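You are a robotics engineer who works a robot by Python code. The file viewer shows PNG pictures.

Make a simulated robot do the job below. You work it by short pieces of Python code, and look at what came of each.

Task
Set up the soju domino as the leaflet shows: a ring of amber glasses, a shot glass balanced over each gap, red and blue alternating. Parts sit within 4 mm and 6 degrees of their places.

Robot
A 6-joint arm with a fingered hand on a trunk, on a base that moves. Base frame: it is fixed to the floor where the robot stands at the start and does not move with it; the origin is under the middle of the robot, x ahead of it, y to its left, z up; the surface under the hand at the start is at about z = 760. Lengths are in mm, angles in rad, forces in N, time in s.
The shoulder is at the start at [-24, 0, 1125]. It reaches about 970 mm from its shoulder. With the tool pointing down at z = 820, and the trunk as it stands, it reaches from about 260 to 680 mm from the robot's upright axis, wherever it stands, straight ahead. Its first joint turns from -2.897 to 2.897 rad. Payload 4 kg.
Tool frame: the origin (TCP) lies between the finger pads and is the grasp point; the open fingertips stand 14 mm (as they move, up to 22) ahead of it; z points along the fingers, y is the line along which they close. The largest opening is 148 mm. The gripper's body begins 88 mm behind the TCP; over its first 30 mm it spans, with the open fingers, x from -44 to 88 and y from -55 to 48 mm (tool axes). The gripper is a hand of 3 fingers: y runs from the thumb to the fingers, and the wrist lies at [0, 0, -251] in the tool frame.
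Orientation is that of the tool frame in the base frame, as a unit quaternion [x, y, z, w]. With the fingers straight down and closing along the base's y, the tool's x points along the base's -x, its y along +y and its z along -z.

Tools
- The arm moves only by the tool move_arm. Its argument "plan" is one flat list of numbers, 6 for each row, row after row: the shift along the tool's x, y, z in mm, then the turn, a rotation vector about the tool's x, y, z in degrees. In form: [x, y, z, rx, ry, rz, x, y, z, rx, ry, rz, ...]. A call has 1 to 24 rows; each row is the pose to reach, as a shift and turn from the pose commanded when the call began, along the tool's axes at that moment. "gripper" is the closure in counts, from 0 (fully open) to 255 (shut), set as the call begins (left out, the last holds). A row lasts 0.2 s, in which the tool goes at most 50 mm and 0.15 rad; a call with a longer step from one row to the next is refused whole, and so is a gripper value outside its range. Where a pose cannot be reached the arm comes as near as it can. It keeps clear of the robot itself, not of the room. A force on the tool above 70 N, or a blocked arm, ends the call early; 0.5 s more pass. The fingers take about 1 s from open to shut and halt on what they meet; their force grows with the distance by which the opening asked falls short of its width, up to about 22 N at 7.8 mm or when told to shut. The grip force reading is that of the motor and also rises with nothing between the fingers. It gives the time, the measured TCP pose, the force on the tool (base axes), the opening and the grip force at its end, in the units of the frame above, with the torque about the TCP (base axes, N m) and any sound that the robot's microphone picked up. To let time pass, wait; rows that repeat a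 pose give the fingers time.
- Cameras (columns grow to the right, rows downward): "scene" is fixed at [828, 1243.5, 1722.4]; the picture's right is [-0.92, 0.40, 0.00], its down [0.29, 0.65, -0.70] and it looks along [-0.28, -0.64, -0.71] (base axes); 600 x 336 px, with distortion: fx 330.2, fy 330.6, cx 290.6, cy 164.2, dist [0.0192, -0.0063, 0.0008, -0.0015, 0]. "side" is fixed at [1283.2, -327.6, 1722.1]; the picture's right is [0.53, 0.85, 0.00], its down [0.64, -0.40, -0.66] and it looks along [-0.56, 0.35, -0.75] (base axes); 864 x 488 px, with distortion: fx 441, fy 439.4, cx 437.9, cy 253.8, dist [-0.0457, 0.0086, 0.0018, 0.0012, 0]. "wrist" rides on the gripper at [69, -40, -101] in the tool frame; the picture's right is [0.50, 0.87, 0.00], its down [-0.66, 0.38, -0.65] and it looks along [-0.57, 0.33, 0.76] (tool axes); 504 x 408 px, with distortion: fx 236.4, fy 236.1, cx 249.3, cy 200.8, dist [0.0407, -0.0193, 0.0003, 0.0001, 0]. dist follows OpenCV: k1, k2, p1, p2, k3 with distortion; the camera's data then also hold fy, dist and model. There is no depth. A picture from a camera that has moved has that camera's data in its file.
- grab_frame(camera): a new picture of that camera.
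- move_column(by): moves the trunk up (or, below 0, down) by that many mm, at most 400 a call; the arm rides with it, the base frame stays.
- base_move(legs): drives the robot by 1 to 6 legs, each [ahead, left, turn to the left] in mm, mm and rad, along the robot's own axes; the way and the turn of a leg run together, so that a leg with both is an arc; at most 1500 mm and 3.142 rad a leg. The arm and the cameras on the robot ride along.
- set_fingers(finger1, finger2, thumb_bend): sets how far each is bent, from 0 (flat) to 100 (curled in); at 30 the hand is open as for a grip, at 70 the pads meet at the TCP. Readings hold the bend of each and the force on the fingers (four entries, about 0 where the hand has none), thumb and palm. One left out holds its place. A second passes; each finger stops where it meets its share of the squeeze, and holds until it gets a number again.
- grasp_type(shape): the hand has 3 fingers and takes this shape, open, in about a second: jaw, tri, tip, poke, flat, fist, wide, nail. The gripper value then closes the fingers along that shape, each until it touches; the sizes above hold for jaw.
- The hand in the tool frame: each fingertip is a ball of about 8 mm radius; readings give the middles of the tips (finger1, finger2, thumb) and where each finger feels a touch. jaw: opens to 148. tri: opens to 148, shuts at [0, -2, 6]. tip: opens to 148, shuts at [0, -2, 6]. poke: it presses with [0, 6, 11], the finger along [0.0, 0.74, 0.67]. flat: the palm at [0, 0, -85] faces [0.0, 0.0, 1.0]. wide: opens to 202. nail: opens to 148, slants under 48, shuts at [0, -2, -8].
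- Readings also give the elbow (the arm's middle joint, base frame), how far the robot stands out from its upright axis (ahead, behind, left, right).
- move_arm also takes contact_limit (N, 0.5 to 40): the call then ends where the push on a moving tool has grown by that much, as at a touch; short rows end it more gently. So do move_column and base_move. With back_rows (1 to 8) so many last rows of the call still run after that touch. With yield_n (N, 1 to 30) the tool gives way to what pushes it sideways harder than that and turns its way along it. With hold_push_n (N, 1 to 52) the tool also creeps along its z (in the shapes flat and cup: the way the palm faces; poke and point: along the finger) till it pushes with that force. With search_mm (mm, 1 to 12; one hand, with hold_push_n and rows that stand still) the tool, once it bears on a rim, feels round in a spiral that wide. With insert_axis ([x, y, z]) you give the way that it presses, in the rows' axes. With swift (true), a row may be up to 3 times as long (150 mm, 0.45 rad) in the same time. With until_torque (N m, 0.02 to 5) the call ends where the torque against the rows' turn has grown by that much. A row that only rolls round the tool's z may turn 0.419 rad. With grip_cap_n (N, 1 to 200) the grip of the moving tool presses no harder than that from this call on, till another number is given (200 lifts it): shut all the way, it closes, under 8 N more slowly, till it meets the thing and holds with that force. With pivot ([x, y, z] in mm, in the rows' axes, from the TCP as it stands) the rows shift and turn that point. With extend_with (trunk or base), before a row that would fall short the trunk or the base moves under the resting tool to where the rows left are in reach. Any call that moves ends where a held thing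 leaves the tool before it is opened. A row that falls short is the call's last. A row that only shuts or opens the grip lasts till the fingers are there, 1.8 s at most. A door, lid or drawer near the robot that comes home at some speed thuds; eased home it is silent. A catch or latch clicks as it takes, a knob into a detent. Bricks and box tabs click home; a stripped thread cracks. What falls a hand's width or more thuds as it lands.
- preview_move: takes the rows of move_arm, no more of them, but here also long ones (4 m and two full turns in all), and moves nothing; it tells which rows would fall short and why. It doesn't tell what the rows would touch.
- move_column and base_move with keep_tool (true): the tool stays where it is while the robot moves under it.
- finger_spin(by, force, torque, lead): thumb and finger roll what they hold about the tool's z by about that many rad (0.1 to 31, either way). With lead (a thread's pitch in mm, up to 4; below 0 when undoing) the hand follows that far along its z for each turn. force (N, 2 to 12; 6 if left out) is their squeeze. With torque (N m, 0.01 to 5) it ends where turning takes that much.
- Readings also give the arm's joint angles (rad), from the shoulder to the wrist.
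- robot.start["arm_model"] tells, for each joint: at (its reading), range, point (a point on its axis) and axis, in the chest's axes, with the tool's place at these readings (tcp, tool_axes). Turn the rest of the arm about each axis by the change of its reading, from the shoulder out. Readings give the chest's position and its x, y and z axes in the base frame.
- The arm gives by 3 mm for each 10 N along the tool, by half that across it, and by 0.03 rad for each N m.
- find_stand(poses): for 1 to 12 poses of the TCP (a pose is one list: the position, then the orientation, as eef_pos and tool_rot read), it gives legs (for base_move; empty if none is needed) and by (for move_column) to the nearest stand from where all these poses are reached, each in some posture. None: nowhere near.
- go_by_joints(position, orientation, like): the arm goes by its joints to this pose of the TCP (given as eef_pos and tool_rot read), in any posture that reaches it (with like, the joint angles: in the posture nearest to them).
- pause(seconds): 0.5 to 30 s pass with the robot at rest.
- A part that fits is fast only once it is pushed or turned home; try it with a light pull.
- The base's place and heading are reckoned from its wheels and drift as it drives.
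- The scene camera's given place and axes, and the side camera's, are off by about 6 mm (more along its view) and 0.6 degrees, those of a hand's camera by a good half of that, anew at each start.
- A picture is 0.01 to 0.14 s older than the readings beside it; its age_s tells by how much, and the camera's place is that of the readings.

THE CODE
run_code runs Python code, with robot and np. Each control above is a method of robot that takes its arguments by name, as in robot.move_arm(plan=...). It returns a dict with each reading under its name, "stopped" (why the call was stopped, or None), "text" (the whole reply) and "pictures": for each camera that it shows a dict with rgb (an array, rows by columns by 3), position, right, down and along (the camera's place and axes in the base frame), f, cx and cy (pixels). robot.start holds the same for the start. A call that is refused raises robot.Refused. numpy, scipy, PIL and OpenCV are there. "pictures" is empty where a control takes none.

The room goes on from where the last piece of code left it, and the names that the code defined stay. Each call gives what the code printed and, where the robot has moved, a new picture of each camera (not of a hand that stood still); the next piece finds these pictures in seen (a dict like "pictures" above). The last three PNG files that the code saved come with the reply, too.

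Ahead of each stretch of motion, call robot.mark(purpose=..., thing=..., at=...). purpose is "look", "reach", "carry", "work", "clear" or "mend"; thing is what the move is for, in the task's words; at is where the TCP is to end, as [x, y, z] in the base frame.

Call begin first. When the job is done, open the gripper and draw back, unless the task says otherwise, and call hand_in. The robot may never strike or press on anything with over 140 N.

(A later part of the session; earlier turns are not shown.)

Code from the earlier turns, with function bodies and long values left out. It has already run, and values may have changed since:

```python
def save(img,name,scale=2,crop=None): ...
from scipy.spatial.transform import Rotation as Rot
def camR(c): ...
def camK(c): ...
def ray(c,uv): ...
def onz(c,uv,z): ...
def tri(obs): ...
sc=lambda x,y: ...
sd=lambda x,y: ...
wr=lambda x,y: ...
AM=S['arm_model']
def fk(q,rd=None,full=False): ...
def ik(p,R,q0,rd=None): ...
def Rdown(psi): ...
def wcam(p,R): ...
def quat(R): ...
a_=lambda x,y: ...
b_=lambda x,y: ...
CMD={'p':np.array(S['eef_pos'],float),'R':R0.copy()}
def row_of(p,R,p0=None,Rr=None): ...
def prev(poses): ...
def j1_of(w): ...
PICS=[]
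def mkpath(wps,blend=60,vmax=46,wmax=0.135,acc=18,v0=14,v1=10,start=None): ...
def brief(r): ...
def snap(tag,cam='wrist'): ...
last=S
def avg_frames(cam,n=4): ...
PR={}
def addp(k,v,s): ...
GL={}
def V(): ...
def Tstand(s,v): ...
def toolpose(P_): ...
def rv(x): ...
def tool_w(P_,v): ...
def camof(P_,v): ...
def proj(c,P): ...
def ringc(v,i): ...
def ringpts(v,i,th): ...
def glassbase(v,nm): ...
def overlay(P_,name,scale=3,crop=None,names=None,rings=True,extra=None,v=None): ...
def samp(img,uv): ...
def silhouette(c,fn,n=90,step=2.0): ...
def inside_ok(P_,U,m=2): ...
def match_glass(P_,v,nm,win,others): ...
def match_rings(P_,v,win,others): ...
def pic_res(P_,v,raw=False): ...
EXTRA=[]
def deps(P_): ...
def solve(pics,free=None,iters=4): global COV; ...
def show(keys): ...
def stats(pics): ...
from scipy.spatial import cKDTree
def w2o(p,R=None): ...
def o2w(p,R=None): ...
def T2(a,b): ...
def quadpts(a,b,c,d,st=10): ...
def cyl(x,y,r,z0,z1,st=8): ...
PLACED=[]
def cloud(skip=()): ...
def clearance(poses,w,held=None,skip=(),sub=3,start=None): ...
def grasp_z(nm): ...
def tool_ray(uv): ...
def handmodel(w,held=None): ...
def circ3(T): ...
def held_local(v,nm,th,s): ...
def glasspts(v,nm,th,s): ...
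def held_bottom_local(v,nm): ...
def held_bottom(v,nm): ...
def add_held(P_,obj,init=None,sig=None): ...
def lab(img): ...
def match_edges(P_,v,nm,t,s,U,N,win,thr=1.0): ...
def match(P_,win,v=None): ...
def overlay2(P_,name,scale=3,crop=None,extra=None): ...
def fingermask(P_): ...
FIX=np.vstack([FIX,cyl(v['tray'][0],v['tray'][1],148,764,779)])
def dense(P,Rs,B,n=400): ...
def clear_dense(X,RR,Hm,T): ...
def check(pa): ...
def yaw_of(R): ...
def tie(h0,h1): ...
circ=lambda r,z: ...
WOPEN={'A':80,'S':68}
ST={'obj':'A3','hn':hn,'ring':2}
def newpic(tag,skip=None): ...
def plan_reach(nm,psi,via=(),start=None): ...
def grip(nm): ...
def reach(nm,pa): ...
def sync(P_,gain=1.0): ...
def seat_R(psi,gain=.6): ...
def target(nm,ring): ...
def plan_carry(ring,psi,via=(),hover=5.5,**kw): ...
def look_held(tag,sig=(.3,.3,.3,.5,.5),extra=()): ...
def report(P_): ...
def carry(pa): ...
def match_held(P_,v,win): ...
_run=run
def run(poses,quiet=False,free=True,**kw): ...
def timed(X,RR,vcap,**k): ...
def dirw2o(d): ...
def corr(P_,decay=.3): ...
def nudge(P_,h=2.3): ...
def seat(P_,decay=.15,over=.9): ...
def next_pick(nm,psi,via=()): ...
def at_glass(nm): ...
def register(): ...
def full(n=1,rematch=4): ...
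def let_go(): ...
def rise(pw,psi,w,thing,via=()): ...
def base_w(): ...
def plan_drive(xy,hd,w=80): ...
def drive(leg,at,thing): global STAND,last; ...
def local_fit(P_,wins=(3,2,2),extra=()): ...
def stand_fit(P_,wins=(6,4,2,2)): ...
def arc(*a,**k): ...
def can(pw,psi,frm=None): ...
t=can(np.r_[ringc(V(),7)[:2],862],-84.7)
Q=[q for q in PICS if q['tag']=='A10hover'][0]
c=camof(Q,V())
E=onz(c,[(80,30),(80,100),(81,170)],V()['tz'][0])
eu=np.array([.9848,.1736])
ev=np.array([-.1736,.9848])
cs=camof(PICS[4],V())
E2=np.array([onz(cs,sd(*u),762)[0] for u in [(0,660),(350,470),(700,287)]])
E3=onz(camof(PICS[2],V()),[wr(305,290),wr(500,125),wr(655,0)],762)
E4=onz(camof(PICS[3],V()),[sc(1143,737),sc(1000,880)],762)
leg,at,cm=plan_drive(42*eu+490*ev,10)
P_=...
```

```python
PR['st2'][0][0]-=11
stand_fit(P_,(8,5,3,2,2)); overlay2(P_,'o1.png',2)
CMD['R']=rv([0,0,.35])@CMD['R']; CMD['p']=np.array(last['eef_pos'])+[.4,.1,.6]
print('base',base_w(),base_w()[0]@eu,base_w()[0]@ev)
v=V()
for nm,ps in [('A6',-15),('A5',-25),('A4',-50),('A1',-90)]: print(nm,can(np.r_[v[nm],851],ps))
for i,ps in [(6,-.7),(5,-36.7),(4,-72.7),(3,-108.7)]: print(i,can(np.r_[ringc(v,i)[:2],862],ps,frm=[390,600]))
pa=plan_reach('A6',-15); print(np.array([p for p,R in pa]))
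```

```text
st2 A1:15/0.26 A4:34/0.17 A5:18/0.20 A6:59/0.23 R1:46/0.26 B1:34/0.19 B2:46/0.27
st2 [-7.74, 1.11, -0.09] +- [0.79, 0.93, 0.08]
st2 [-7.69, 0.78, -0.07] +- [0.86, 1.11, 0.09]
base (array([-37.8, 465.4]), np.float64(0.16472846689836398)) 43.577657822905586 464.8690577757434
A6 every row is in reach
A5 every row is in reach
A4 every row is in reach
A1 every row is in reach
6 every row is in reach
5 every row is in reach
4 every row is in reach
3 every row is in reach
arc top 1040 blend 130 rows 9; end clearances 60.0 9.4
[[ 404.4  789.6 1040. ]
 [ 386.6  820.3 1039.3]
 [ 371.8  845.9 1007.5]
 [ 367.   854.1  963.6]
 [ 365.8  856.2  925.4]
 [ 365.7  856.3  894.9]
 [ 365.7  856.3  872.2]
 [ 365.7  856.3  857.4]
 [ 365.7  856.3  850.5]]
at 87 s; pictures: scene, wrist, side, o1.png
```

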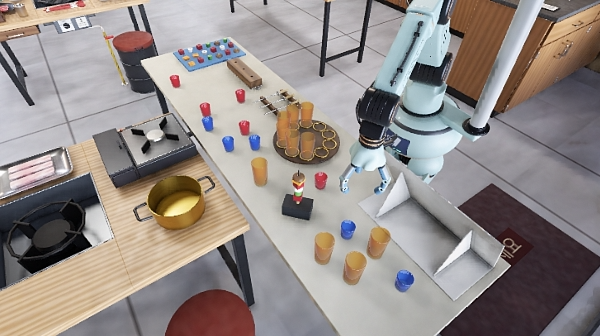

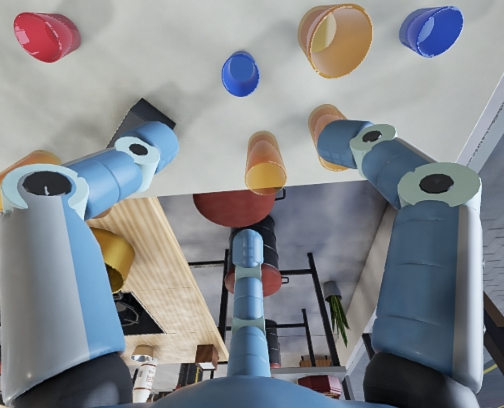

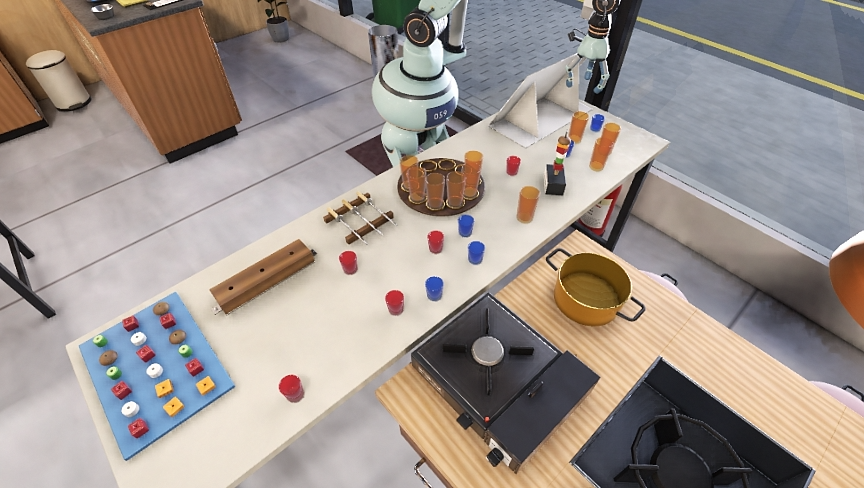

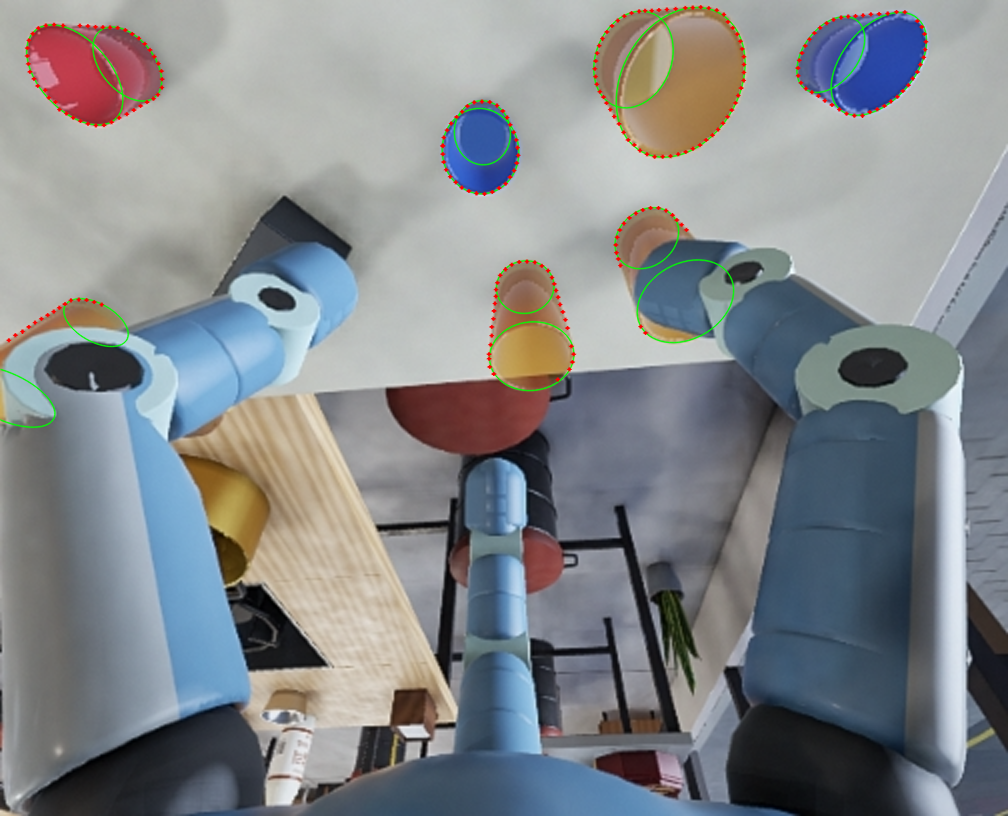

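```python
FIXT=cKDTree(FIX)
def armclear(pa):
    q=np.array(last['joint angles']); out=[]; C=np.array(last['chest axes']).T; c0=np.array(last['chest position']); mins=[]
    for p,R in pa[::2]+[pa[-1]]:
        q,e=ik(p,R,q,last); T=np.eye(4)
        for i in (0,1):
            ax=np.array(AM['axis'][i],float); ax/=np.linalg.norm(ax); pt=np.array(AM['point'][i]); Rr=Rot.from_rotvec(ax*(q[i]-AM['at'][i])).as_matrix(); M=np.eye(4); M[:3,:3]=Rr; M[:3,3]=pt-Rr@pt; T=T@M
        el=C@(T[:3,:3]@np.array(AM['point'][3])+T[:3,3])+c0; wv=p-251*R[:,2]; s0=C@[30,0,0]+c0
        X=np.array([o2w(a+(b-a)*f) for a,b in ((s0,el),(el,wv)) for f in np.linspace(0,1,15)]); out.append(FIXT.query(X)[0].min()-65); mins.append(q)
    mins=np.array(mins); print('arm clearance %.0f, elbow min %.2f, j7 %.2f..%.2f'%(min(out),mins[:,3].min(),mins[:,6].min(),mins[:,6].max())); return min(out)
_check=check
def check(pa):
    _check(pa)
    if armclear(pa)<25: raise RuntimeError('arm near things')
def plan_carry(ring,psi,via=(),hover=5.5,side=(0,0),**kw):
    v=V(); nm=ST['obj']; Re=seat_R(psi); pe=target(nm,ring)+[side[0],side[1],hover]-Re@held_bottom_local(v,ST['hn'])
    pe,Re=w2o(pe,Re); pa=arc(pe,Re,55 if nm[0]=='A' else 44,GL[nm],via=[w2o(np.r_[q,0]) for q in via],**kw); check(pa); ST['ring']=ring; return pa
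check(pa); reach('A6',pa); P_=at_glass('A6'); overlay2(P_,'o2.png',2); full(1); show(['st2'])
v=V(); away=ringc(v,6)-ringc(v,7); away=away[:2]/64*1.0
pa=plan_carry(6,-.7,via=[(400,640)],side=away,margin=30); print(np.array([o2w(p) for p,R in pa]))
```

```text
arm clearance 82, elbow min 1.45, j7 -0.50..-0.48
t=89.1 pos=[363.8 854.9 850.3] F=[ 0.4 -1.   0.2] w=79.4 gf=0.1 stop=None err [-1.9 -1.4 -0.2] rot [-0.33, 0.16, 0.22]
glass - tool [1.7 1.7] z off -0.6
t=91.0 pos=[363.8 854.9 850.2] F=[0.5 0.  0.1] w=51.9 gf=10.0 stop=None err [-1.6 -1.2 -0.3] rot [-0.33, 0.16, 0.22]
fingers [9.1, 8.6, 0.0, 0.0, 8.4, 0.1] [[24.8, 14.6, 5.7], [-26.2, 16.4, 6.1], [0.5, -25.9, 4.3]]
A6grip A4:41/0.25 A5:21/0.46 B1:25/0.22 B2:35/0.16 Ah_A6grip:115/0.17
Ah_A6grip [-0.54, 0.99, -17.09, -0.97, -0.39] +- [0.38, 0.25, 0.27, 0.27, 0.34]
pic_A6grip [0.15, -0.1, -0.26, 0.01, 0.01, -0.02] +- [0.15, 0.2, 0.22, 0.06, 0.06, 0.05]
foot in tool [-1.1  2.4 86.9] moved [-0.9 -0.1]
st2 [-7.43, 0.63, -0.07] +- [0.66, 0.87, 0.08]
arc top 1003 blend 90 rows 23; end clearances 17.0 4.1
arm clearance 94, elbow min 1.49, j7 -2.44..-0.48
[[ 358.4  856.3  869.8]
 [ 358.4  856.3  904.1]
 [ 359.1  852.9  945.2]
 [ 363.2  831.6  983.5]
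 [ 370.8  792.  1001.5]
 [ 379.2  748.1 1003.5]
 [ 384.4  703.7 1003.5]
 [ 383.7  658.9 1003.5]
 [ 377.8  614.6 1003.5]
 [ 367.8  570.9 1003.5]
 [ 354.2  528.3 1003.5]
 [ 338.   486.5 1003.5]
 [ 321.2  445.  1003.5]
 [ 304.4  403.5 1003.5]
 [ 287.7  362.  1003.5]
 [ 270.9  320.5 1003.5]
 [ 254.3  279.4  998.2]
 [ 241.1  246.8  974.1]
 [ 236.   234.1  942.8]
 [ 234.9  231.5  914.2]
 [ 234.9  231.5  892.3]
 [ 234.9  231.5  878. ]
 [ 234.9  231.5  871.3]]
at 91 s; pictures: scene, wrist, side, o2.png
```

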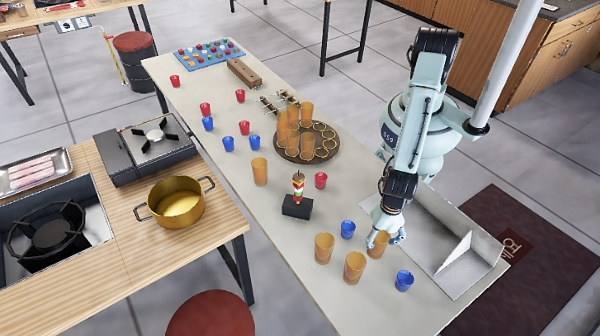

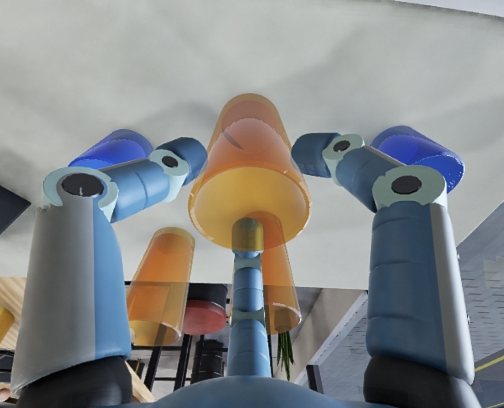

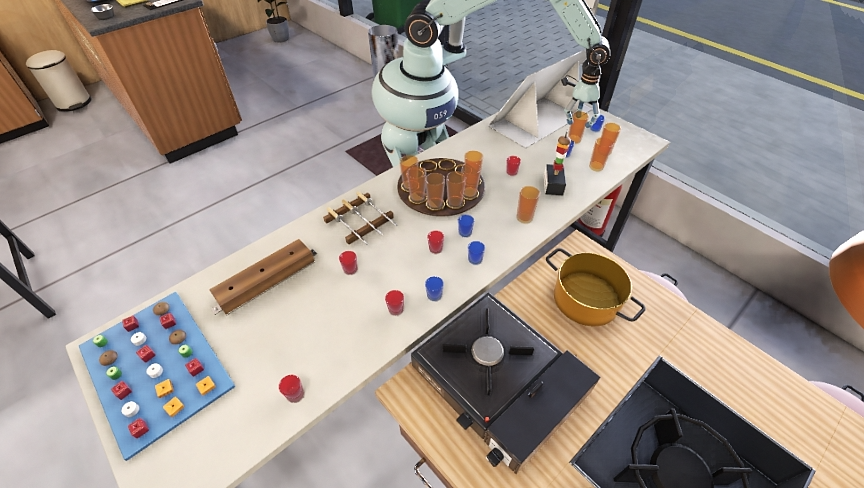

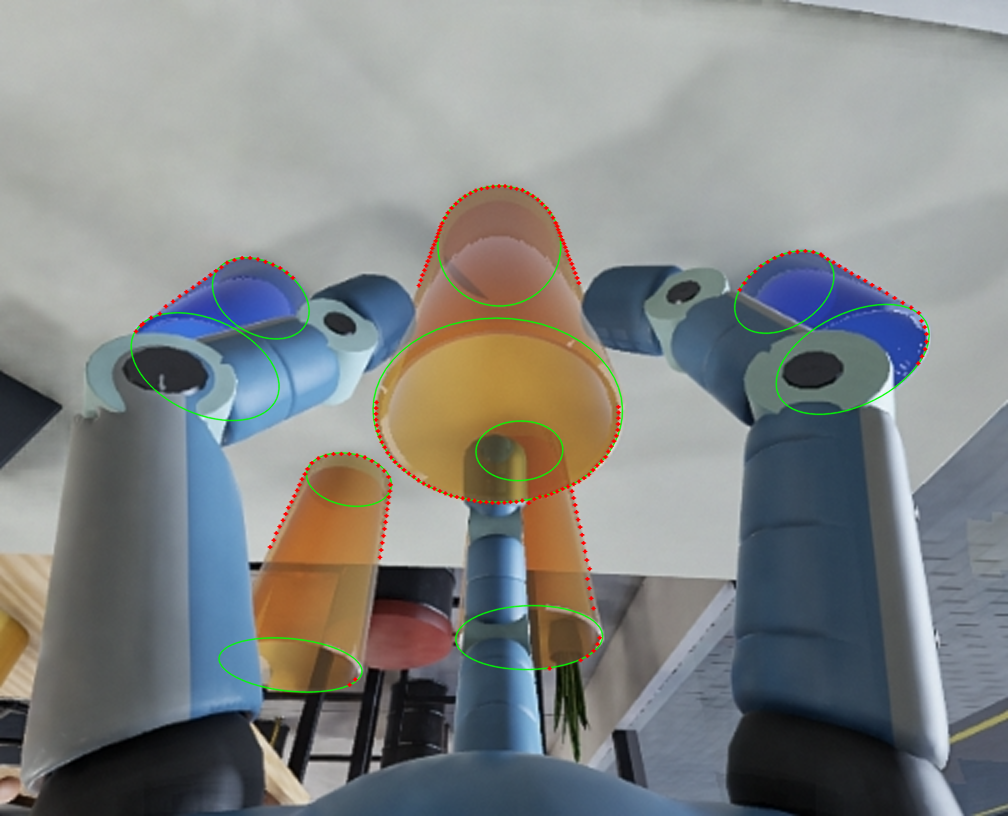

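```python
def look_held(tag,sig=(.3,.3,.3,.5,.5),extra=()):
    P_=newpic(tag); h0=ST['hn']; hn=add_held(P_,ST['obj'],PR[h0][0]); fingermask(P_); ST['hn']=hn
    EXTRA.append((lambda v,a=h0,b=hn:(v[a]-v[b])/np.array(sig),{h0,hn})); local_fit(P_,extra=extra); report(P_); return P_
P_=carry(pa); full(2); show(['st2']); report(P_); overlay2(P_,'o1.png',3)
```

```text
t=96.0 pos=[242.9 226.3 874.1] F=[ 0.9 -0.8 -2.1] w=51.4 gf=10.2 stop=None err [ 0.3 -4.8  2.8] rot [-0.26, 0.1, 0.17]
fingers [9.9, 9.4, 0.0, 0.0, 7.3, 0.0]
A6hover R1:9/0.14 B5:7/0.14 Ap2:39/0.58 Ap1:19/0.21 Ap0:14/0.39 rings:53/0.19 Ah_A6hover:80/0.38
Ah_A6hover [-0.36, 1.34, -17.58, -0.74, -0.53] +- [0.21, 0.17, 0.18, 0.26, 0.23]
pic_A6hover [0.76, 1.17, 0.03, -0.02, -0.04, 0.02] +- [0.18, 0.21, 0.32, 0.06, 0.06, 0.05]
foot - place [0.72, -2.95, 8.49] tilt [-0.22, 0.08] tool-cmd [ 1.5 -3.   2.2]
st2 [-7.09, 1.09, -0.05] +- [0.43, 0.59, 0.05]
A6hover R1:9/0.11 B5:7/0.14 Ap2:39/0.41 Ap1:18/0.16 Ap0:14/0.21 rings:54/0.10 Ah_A6hover:83/0.34
Ah_A6hover [-0.04, 1.24, -17.69, -0.84, -0.69] +- [0.31, 0.24, 0.51, 0.29, 0.28]
pic_A6hover [0.36, 0.64, -0.0, -0.02, -0.03, 0.0] +- [0.47, 0.43, 0.34, 0.06, 0.06, 0.05]
foot - place [0.67, -2.83, 8.66] tilt [-0.37, -0.02] tool-cmd [ 1.1 -3.5  2.1]
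at 96 s; pictures: scene, wrist, side, o1.png
```

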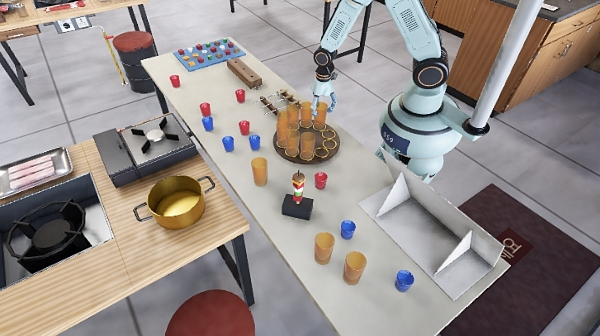

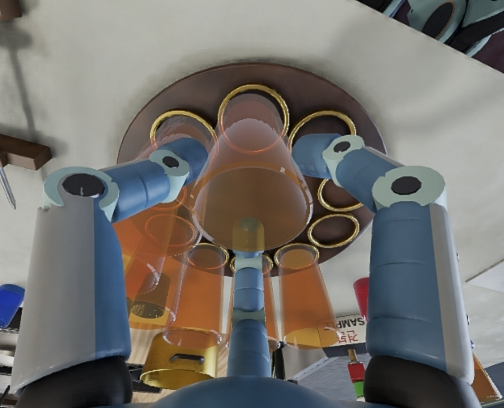

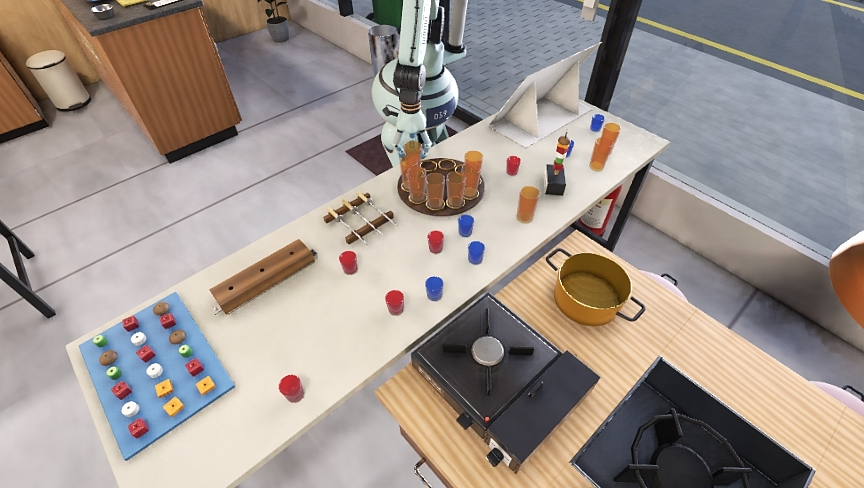

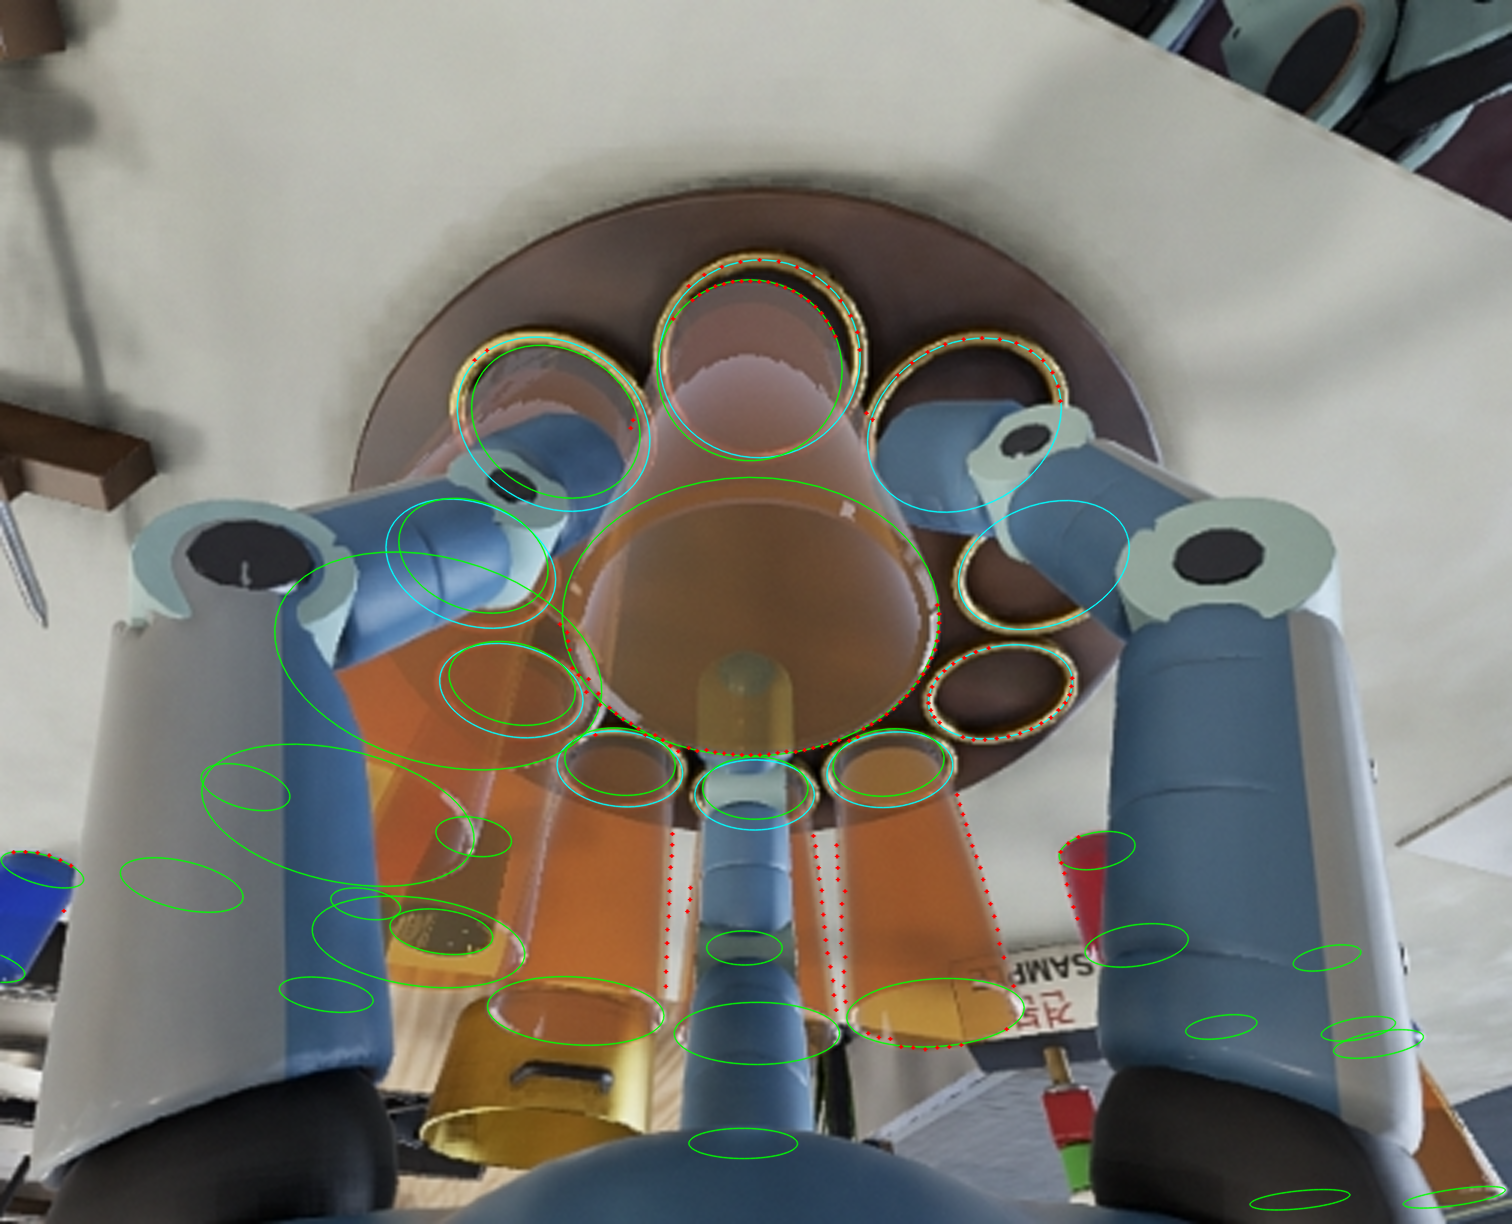

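```python
CMD['p']=CMD['p']+[.8,-2.2,1.6]; CMD['R']=rv([-.25,.08,.15])@CMD['R']
def run(poses,quiet=False,free=True,**kw):
    r=_run(poses,quiet=quiet,free=False,**kw)
    if free and not r['stopped']:
        CMD['p']=CMD['p']+.25*np.clip(np.array(r['eef_pos'])-CMD['p'],-2.5,2.5)
        e=Rot.from_matrix(Rot.from_quat(r['tool_rot']).as_matrix()@CMD['R'].T).as_rotvec(); CMD['R']=Rot.from_rotvec(.15*e).as_matrix()@CMD['R']
    return r
P_=nudge(P_)
if np.linalg.norm(ST['off'][:2])<1.6: P_=seat(P_,decay=.25,over=.8)
overlay2(P_,'o1.png',6,(170,40,330,180))
```

```text
t=96.8 pos=[244.4 230.  866.3] F=[-0.4  0.5 -0.9] w=51.4 gf=9.9 stop=None err [ 1.5 -1.1 -0.7] rot [-0.01, 0.02, 0.02]
A6low8 R1:9/0.14 B5:10/0.21 Ap2:39/0.18 Ap1:27/0.13 Ap0:15/0.56 rings:60/0.19 Ah_A6low8:85/0.21
Ah_A6low8 [0.02, 1.31, -17.8, -0.74, -0.68] +- [0.2, 0.16, 0.18, 0.24, 0.22]
pic_A6low8 [-0.74, -0.07, 0.44, -0.0, -0.03, -0.02] +- [0.17, 0.19, 0.31, 0.06, 0.06, 0.05]
foot - place [0.47, -0.28, 1.84] tilt [-0.33, 0.09] tool-cmd [ 0.8 -1.1 -0.2]
t=98.3 pos=[243.2 232.1 861.4] F=[ 0.1 -0.1 -0.9] w=51.6 gf=9.4 stop=stopped in row 4: the force on the tool c err [0.6 1.  0. ] rot [-0.01, 0.02, 0.02]
A6down9 R1:9/0.19 B5:9/0.11 Ap2:41/0.25 Ap1:30/0.09 Ap0:17/0.50 rings:55/0.20 Ah_A6down9:81/0.22
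Ah_A6down9 [0.01, 1.26, -17.85, -0.87, -1.11] +- [0.29, 0.22, 0.25, 0.28, 0.27]
pic_A6down9 [-0.31, -1.27, 0.08, -0.02, -0.02, -0.03] +- [0.19, 0.2, 0.3, 0.06, 0.06, 0.05]
foot - place [0.53, 0.32, -3.18] tilt [-0.83, 0.02] tool-cmd [ 0.4 -0.6  0.3]
at 98 s; pictures: scene, wrist, side, o1.png
```

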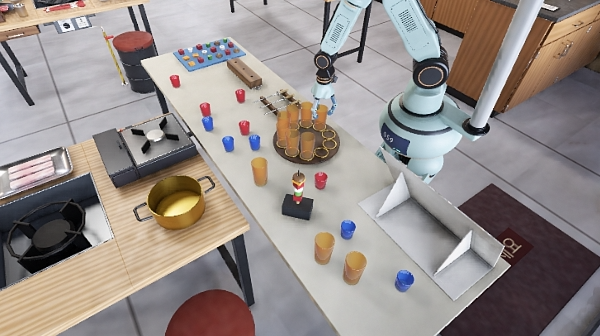

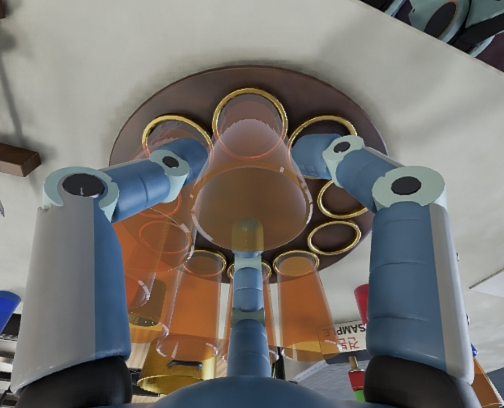

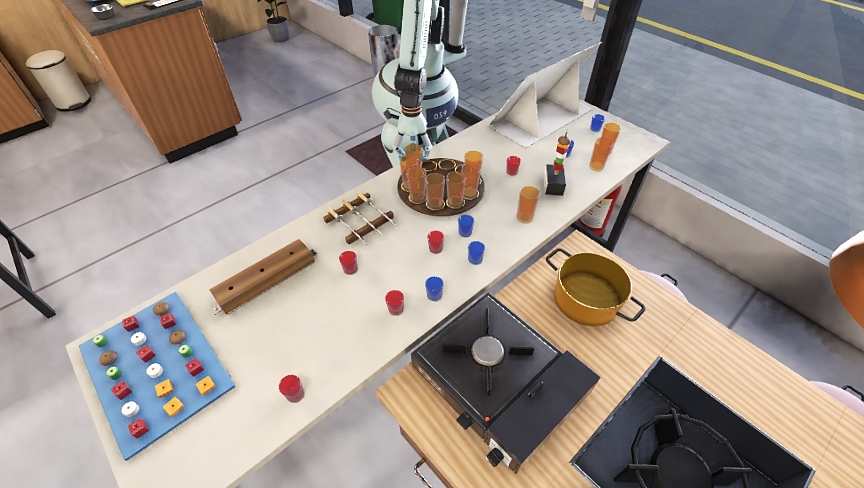

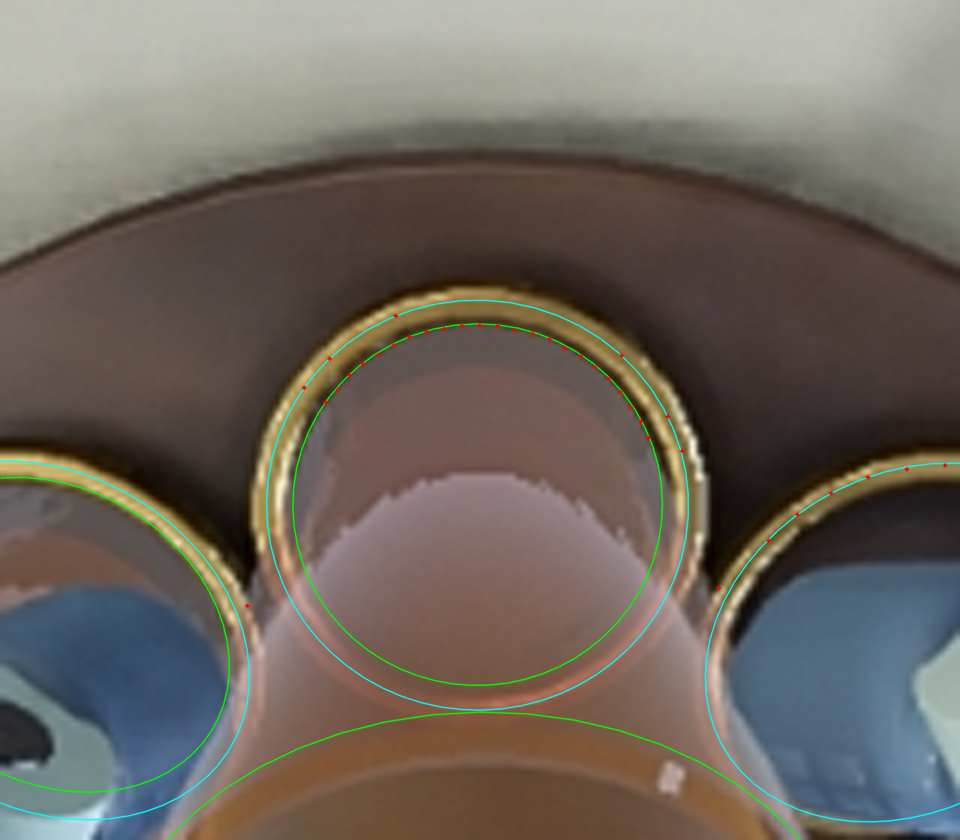

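```python
def plan_reach(nm,psi,via=(),start=None,**kw):
    v=V(); g,R=w2o(np.r_[v[nm],grasp_z(nm)],Rdown(psi)); pa=arc(g,R,WOPEN[GL[nm]],via=[w2o(np.r_[q,0]) for q in via],start=start,**kw); check(pa); return pa
def next_pick(nm,psi,via=(),**kw):
    PLACED.append('tmp'); GL['tmp']=GL[ST['obj']]; addp('tmp',held_bottom(V(),ST['hn']),1)
    try: pa=plan_reach(nm,psi,via,**kw)
    finally: PLACED.remove('tmp')
    let_go(); reach(nm,pa); return at_glass(nm)
P_=next_pick('A4',-20,via=[(385,640)],margin=30); overlay2(P_,'o2.png',2); full(1)
v=V(); away=(ringc(v,5)-ringc(v,6))[:2]/64*1.0
pa=plan_carry(5,-36.7,via=[(385,640)],side=away,margin=30); P_=carry(pa); full(1); report(P_); overlay2(P_,'o1.png',3)
```

```text
arc top 943 blend 130 rows 20; end clearances 7.6 9.4
arm clearance 125, elbow min 0.92, j7 -2.41..-0.66
t=99.4 pos=[243.2 232.1 861.7] F=[-0.4  0.2 -0.6] w=80.0 gf=0.1 stop=None err [0.6 1.  0.3] rot [-0.01, 0.02, 0.02]
t=103.8 pos=[528.5 807.4 852.1] F=[-0.1  0.1  0.2] w=80.0 gf=0.0 stop=None err [0.3 1.3 1.7] rot [0.02, 0.11, 0.02]
glass - tool [-0.9 -0.5] z off 1.1
t=105.7 pos=[529.7 806.6 850.4] F=[-0.6  0.2 -0.5] w=53.1 gf=10.2 stop=None err [ 1.4  0.1 -0.4] rot [0.04, 0.21, 0.02]
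fingers [9.1, 8.6, 0.0, 0.0, 8.9, 0.1] [[24.8, 13.9, 5.8], [-23.5, 14.6, 4.7], [0.9, -27.6, 5.1]]
A4grip A5:83/0.22 Ah_A4grip:122/0.23
Ah_A4grip [0.11, -0.29, -15.49, -0.2, -0.04] +- [0.35, 0.23, 0.26, 0.25, 0.31]
pic_A4grip [-0.11, -0.63, 0.19, -0.03, 0.0, 0.01] +- [0.15, 0.25, 0.28, 0.07, 0.07, 0.07]
foot in tool [ 0.   0.  88.6] moved [0.3 0.4]
arc top 932 blend 130 rows 19; end clearances 17.6 5.8
arm clearance 136, elbow min 0.92, j7 -1.73..-0.66
t=110.0 pos=[230.6 294.8 872.1] F=[ 0.9  0.5 -1.5] w=52.5 gf=10.1 stop=None err [-0.7 -0.7 -0.6] rot [-0.03, -0.04, -0.21]
fingers [9.4, 8.5, 0.0, 0.0, 8.6, 0.0]
A4hover R1:12/0.72 R4:9/0.73 B5:6/0.46 Ap2:7/0.19 Ap1:16/0.17 Ap0:20/0.18 Ap9:6/0.36 rings:34/0.21 Ah_A4hover:87/0.30
Ah_A4hover [0.34, 0.01, -15.52, 0.12, 0.11] +- [0.21, 0.17, 0.18, 0.23, 0.23]
pic_A4hover [0.19, -0.09, 0.03, -0.05, -0.01, 0.19] +- [0.19, 0.2, 0.39, 0.05, 0.06, 0.05]
foot - place [-0.85, 0.26, 5.37] tilt [0.21, 0.16] tool-cmd [-0.1 -0.7 -0.1]
A4hover R1:12/0.63 R4:9/0.56 B5:6/0.40 Ap2:7/0.13 Ap1:16/0.17 Ap0:20/0.14 Ap9:6/0.29 rings:34/0.19 Ah_A4hover:89/0.25
Ah_A4hover [0.4, 0.01, -15.59, 0.15, 0.04] +- [0.3, 0.23, 0.48, 0.25, 0.28]
pic_A4hover [0.07, -0.06, 0.04, -0.04, -0.01, 0.16] +- [0.31, 0.31, 0.39, 0.05, 0.06, 0.05]
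foot - place [-0.85, 0.11, 5.49] tilt [0.17, 0.21] tool-cmd [-0.2 -0.6 -0.1]
at 110 s; pictures: scene, wrist, side, o2.png, o1.png
```

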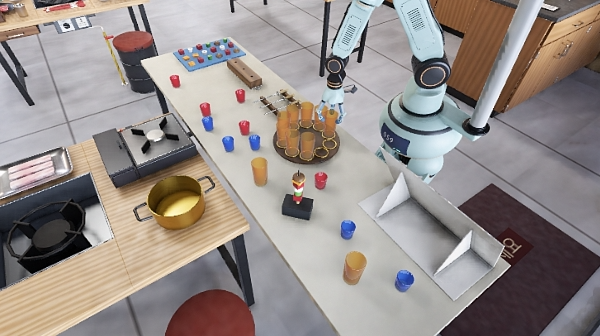

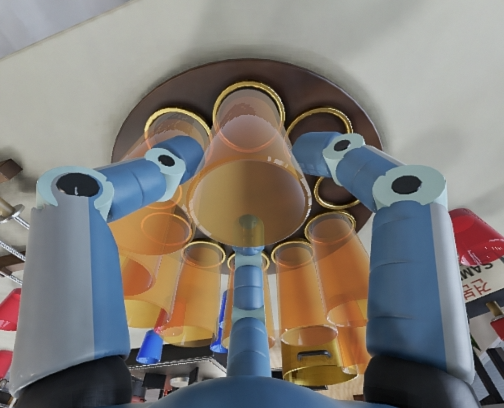

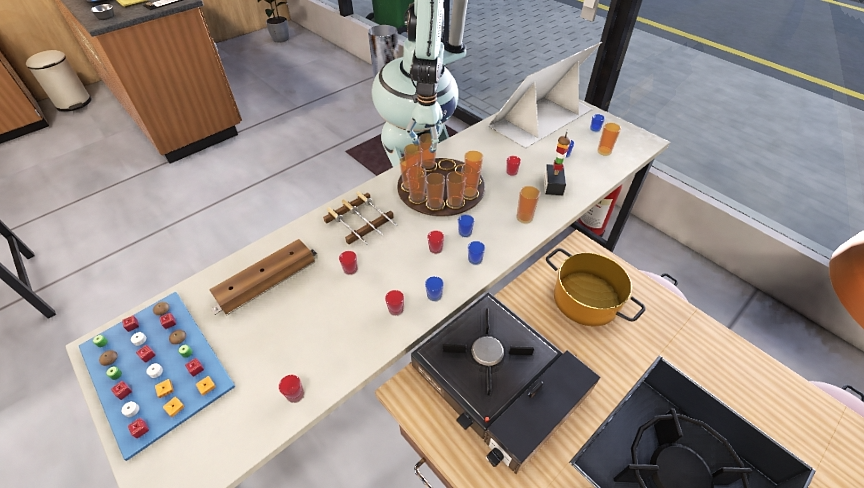

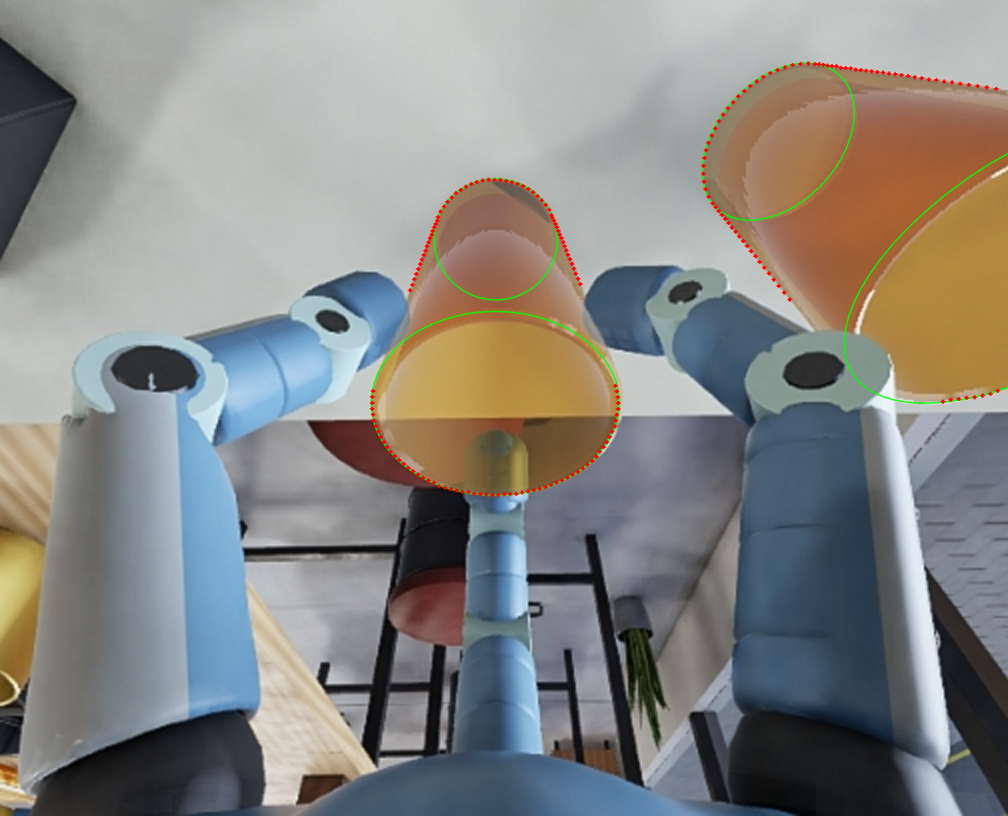

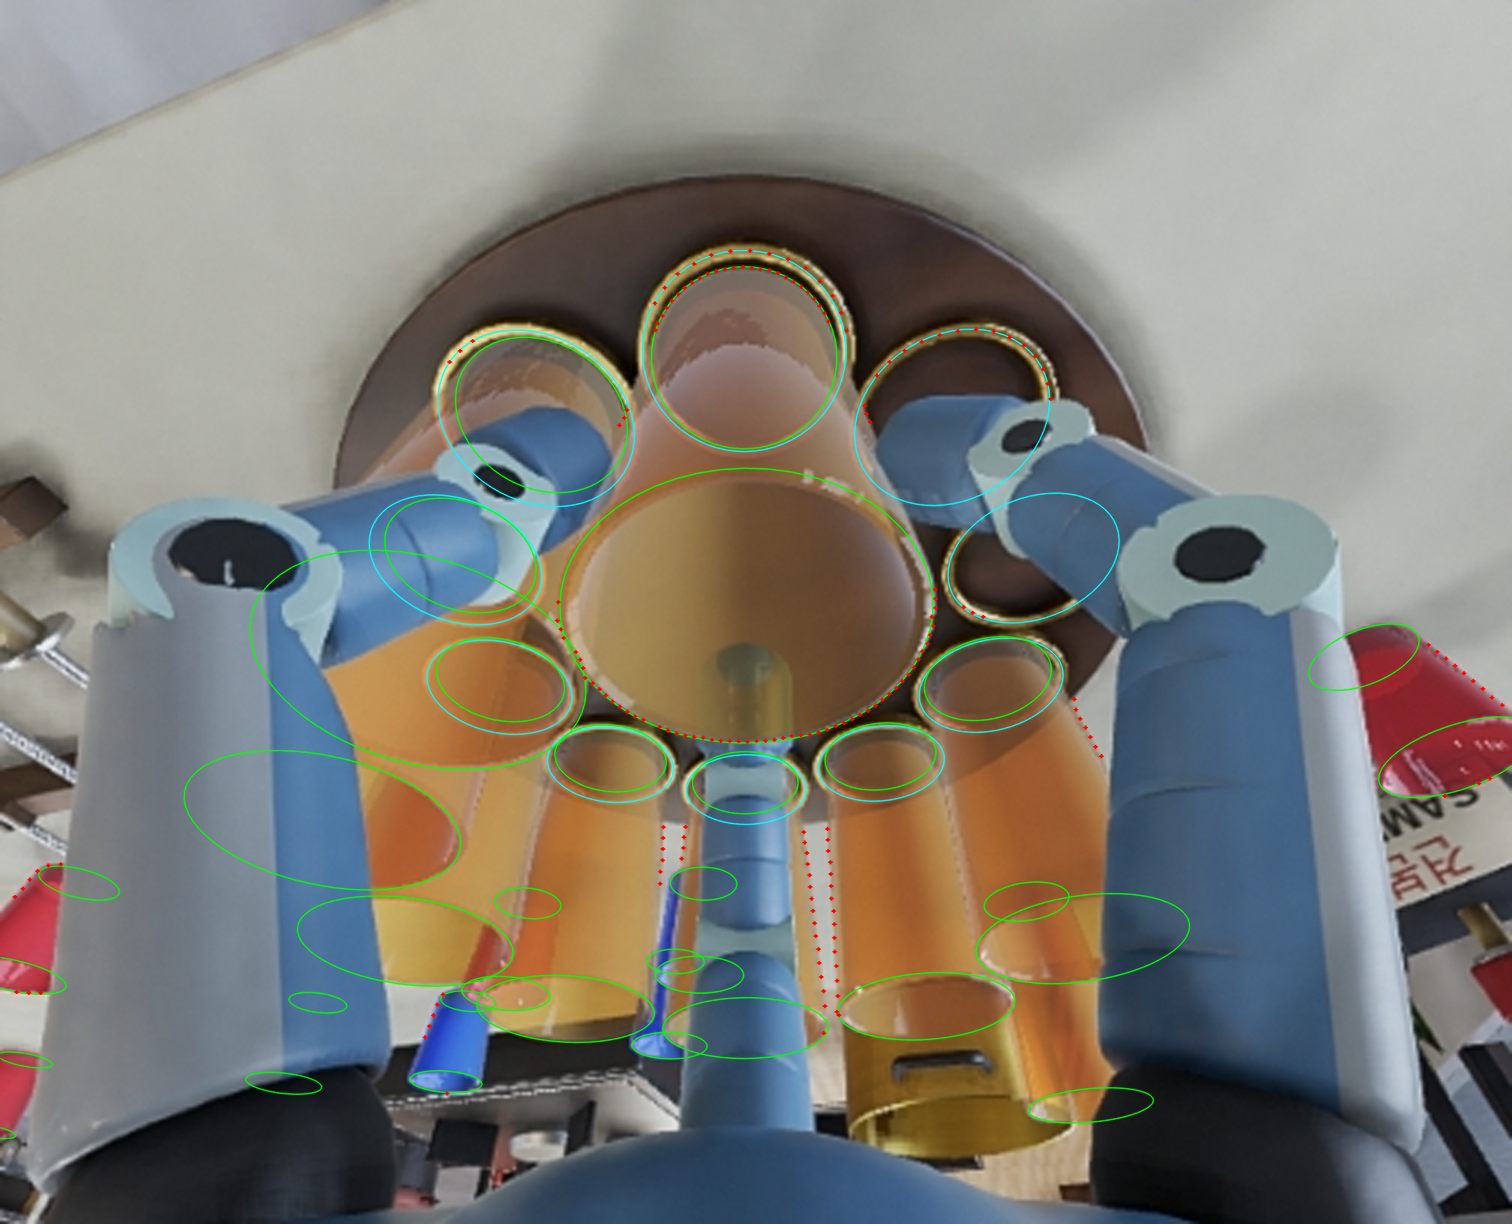

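```python
P_=seat(P_,decay=.25,over=.7); overlay2(P_,'o1.png',6,(170,40,330,180))
def diffview(cam,name,crop,scale=3):
    a=(PICS[3] if cam=='scene' else PICS[4])['c']['rgb'].astype(float); b=avg_frames(cam,3)['rgb'].astype(float); b*=np.median(a)/np.median(b)
    save(np.clip(128+2*(b-a),0,255).astype(np.uint8),name,scale,crop)
diffview('side','d1.png',(60,20,690,488),2)
```

```text
t=111.4 pos=[231.8 294.4 863.7] F=[-1.4  0.2 -0.5] w=52.5 gf=10.2 stop=None err [-0.1 -0.7  1.1] rot [-0.03, -0.03, -0.18]
A4down10 R1:12/0.10 R4:9/0.22 B5:8/0.23 Ap2:5/0.10 Ap1:16/0.12 Ap0:23/0.18 Ap9:6/0.20 rings:37/0.20 Ah_A4down10:91/0.28
Ah_A4down10 [0.44, 0.33, -15.42, 0.4, -0.23] +- [0.29, 0.22, 0.25, 0.27, 0.27]
pic_A4down10 [0.17, 0.06, -0.54, 0.02, 0.03, -0.01] +- [0.18, 0.18, 0.38, 0.06, 0.06, 0.04]
foot - place [0.82, -0.16, -4.11] tilt [0.09, 0.54] tool-cmd [ 0.4 -0.4  0.4]
at 111 s; pictures: scene, wrist, side, o1.png, d1.png
```

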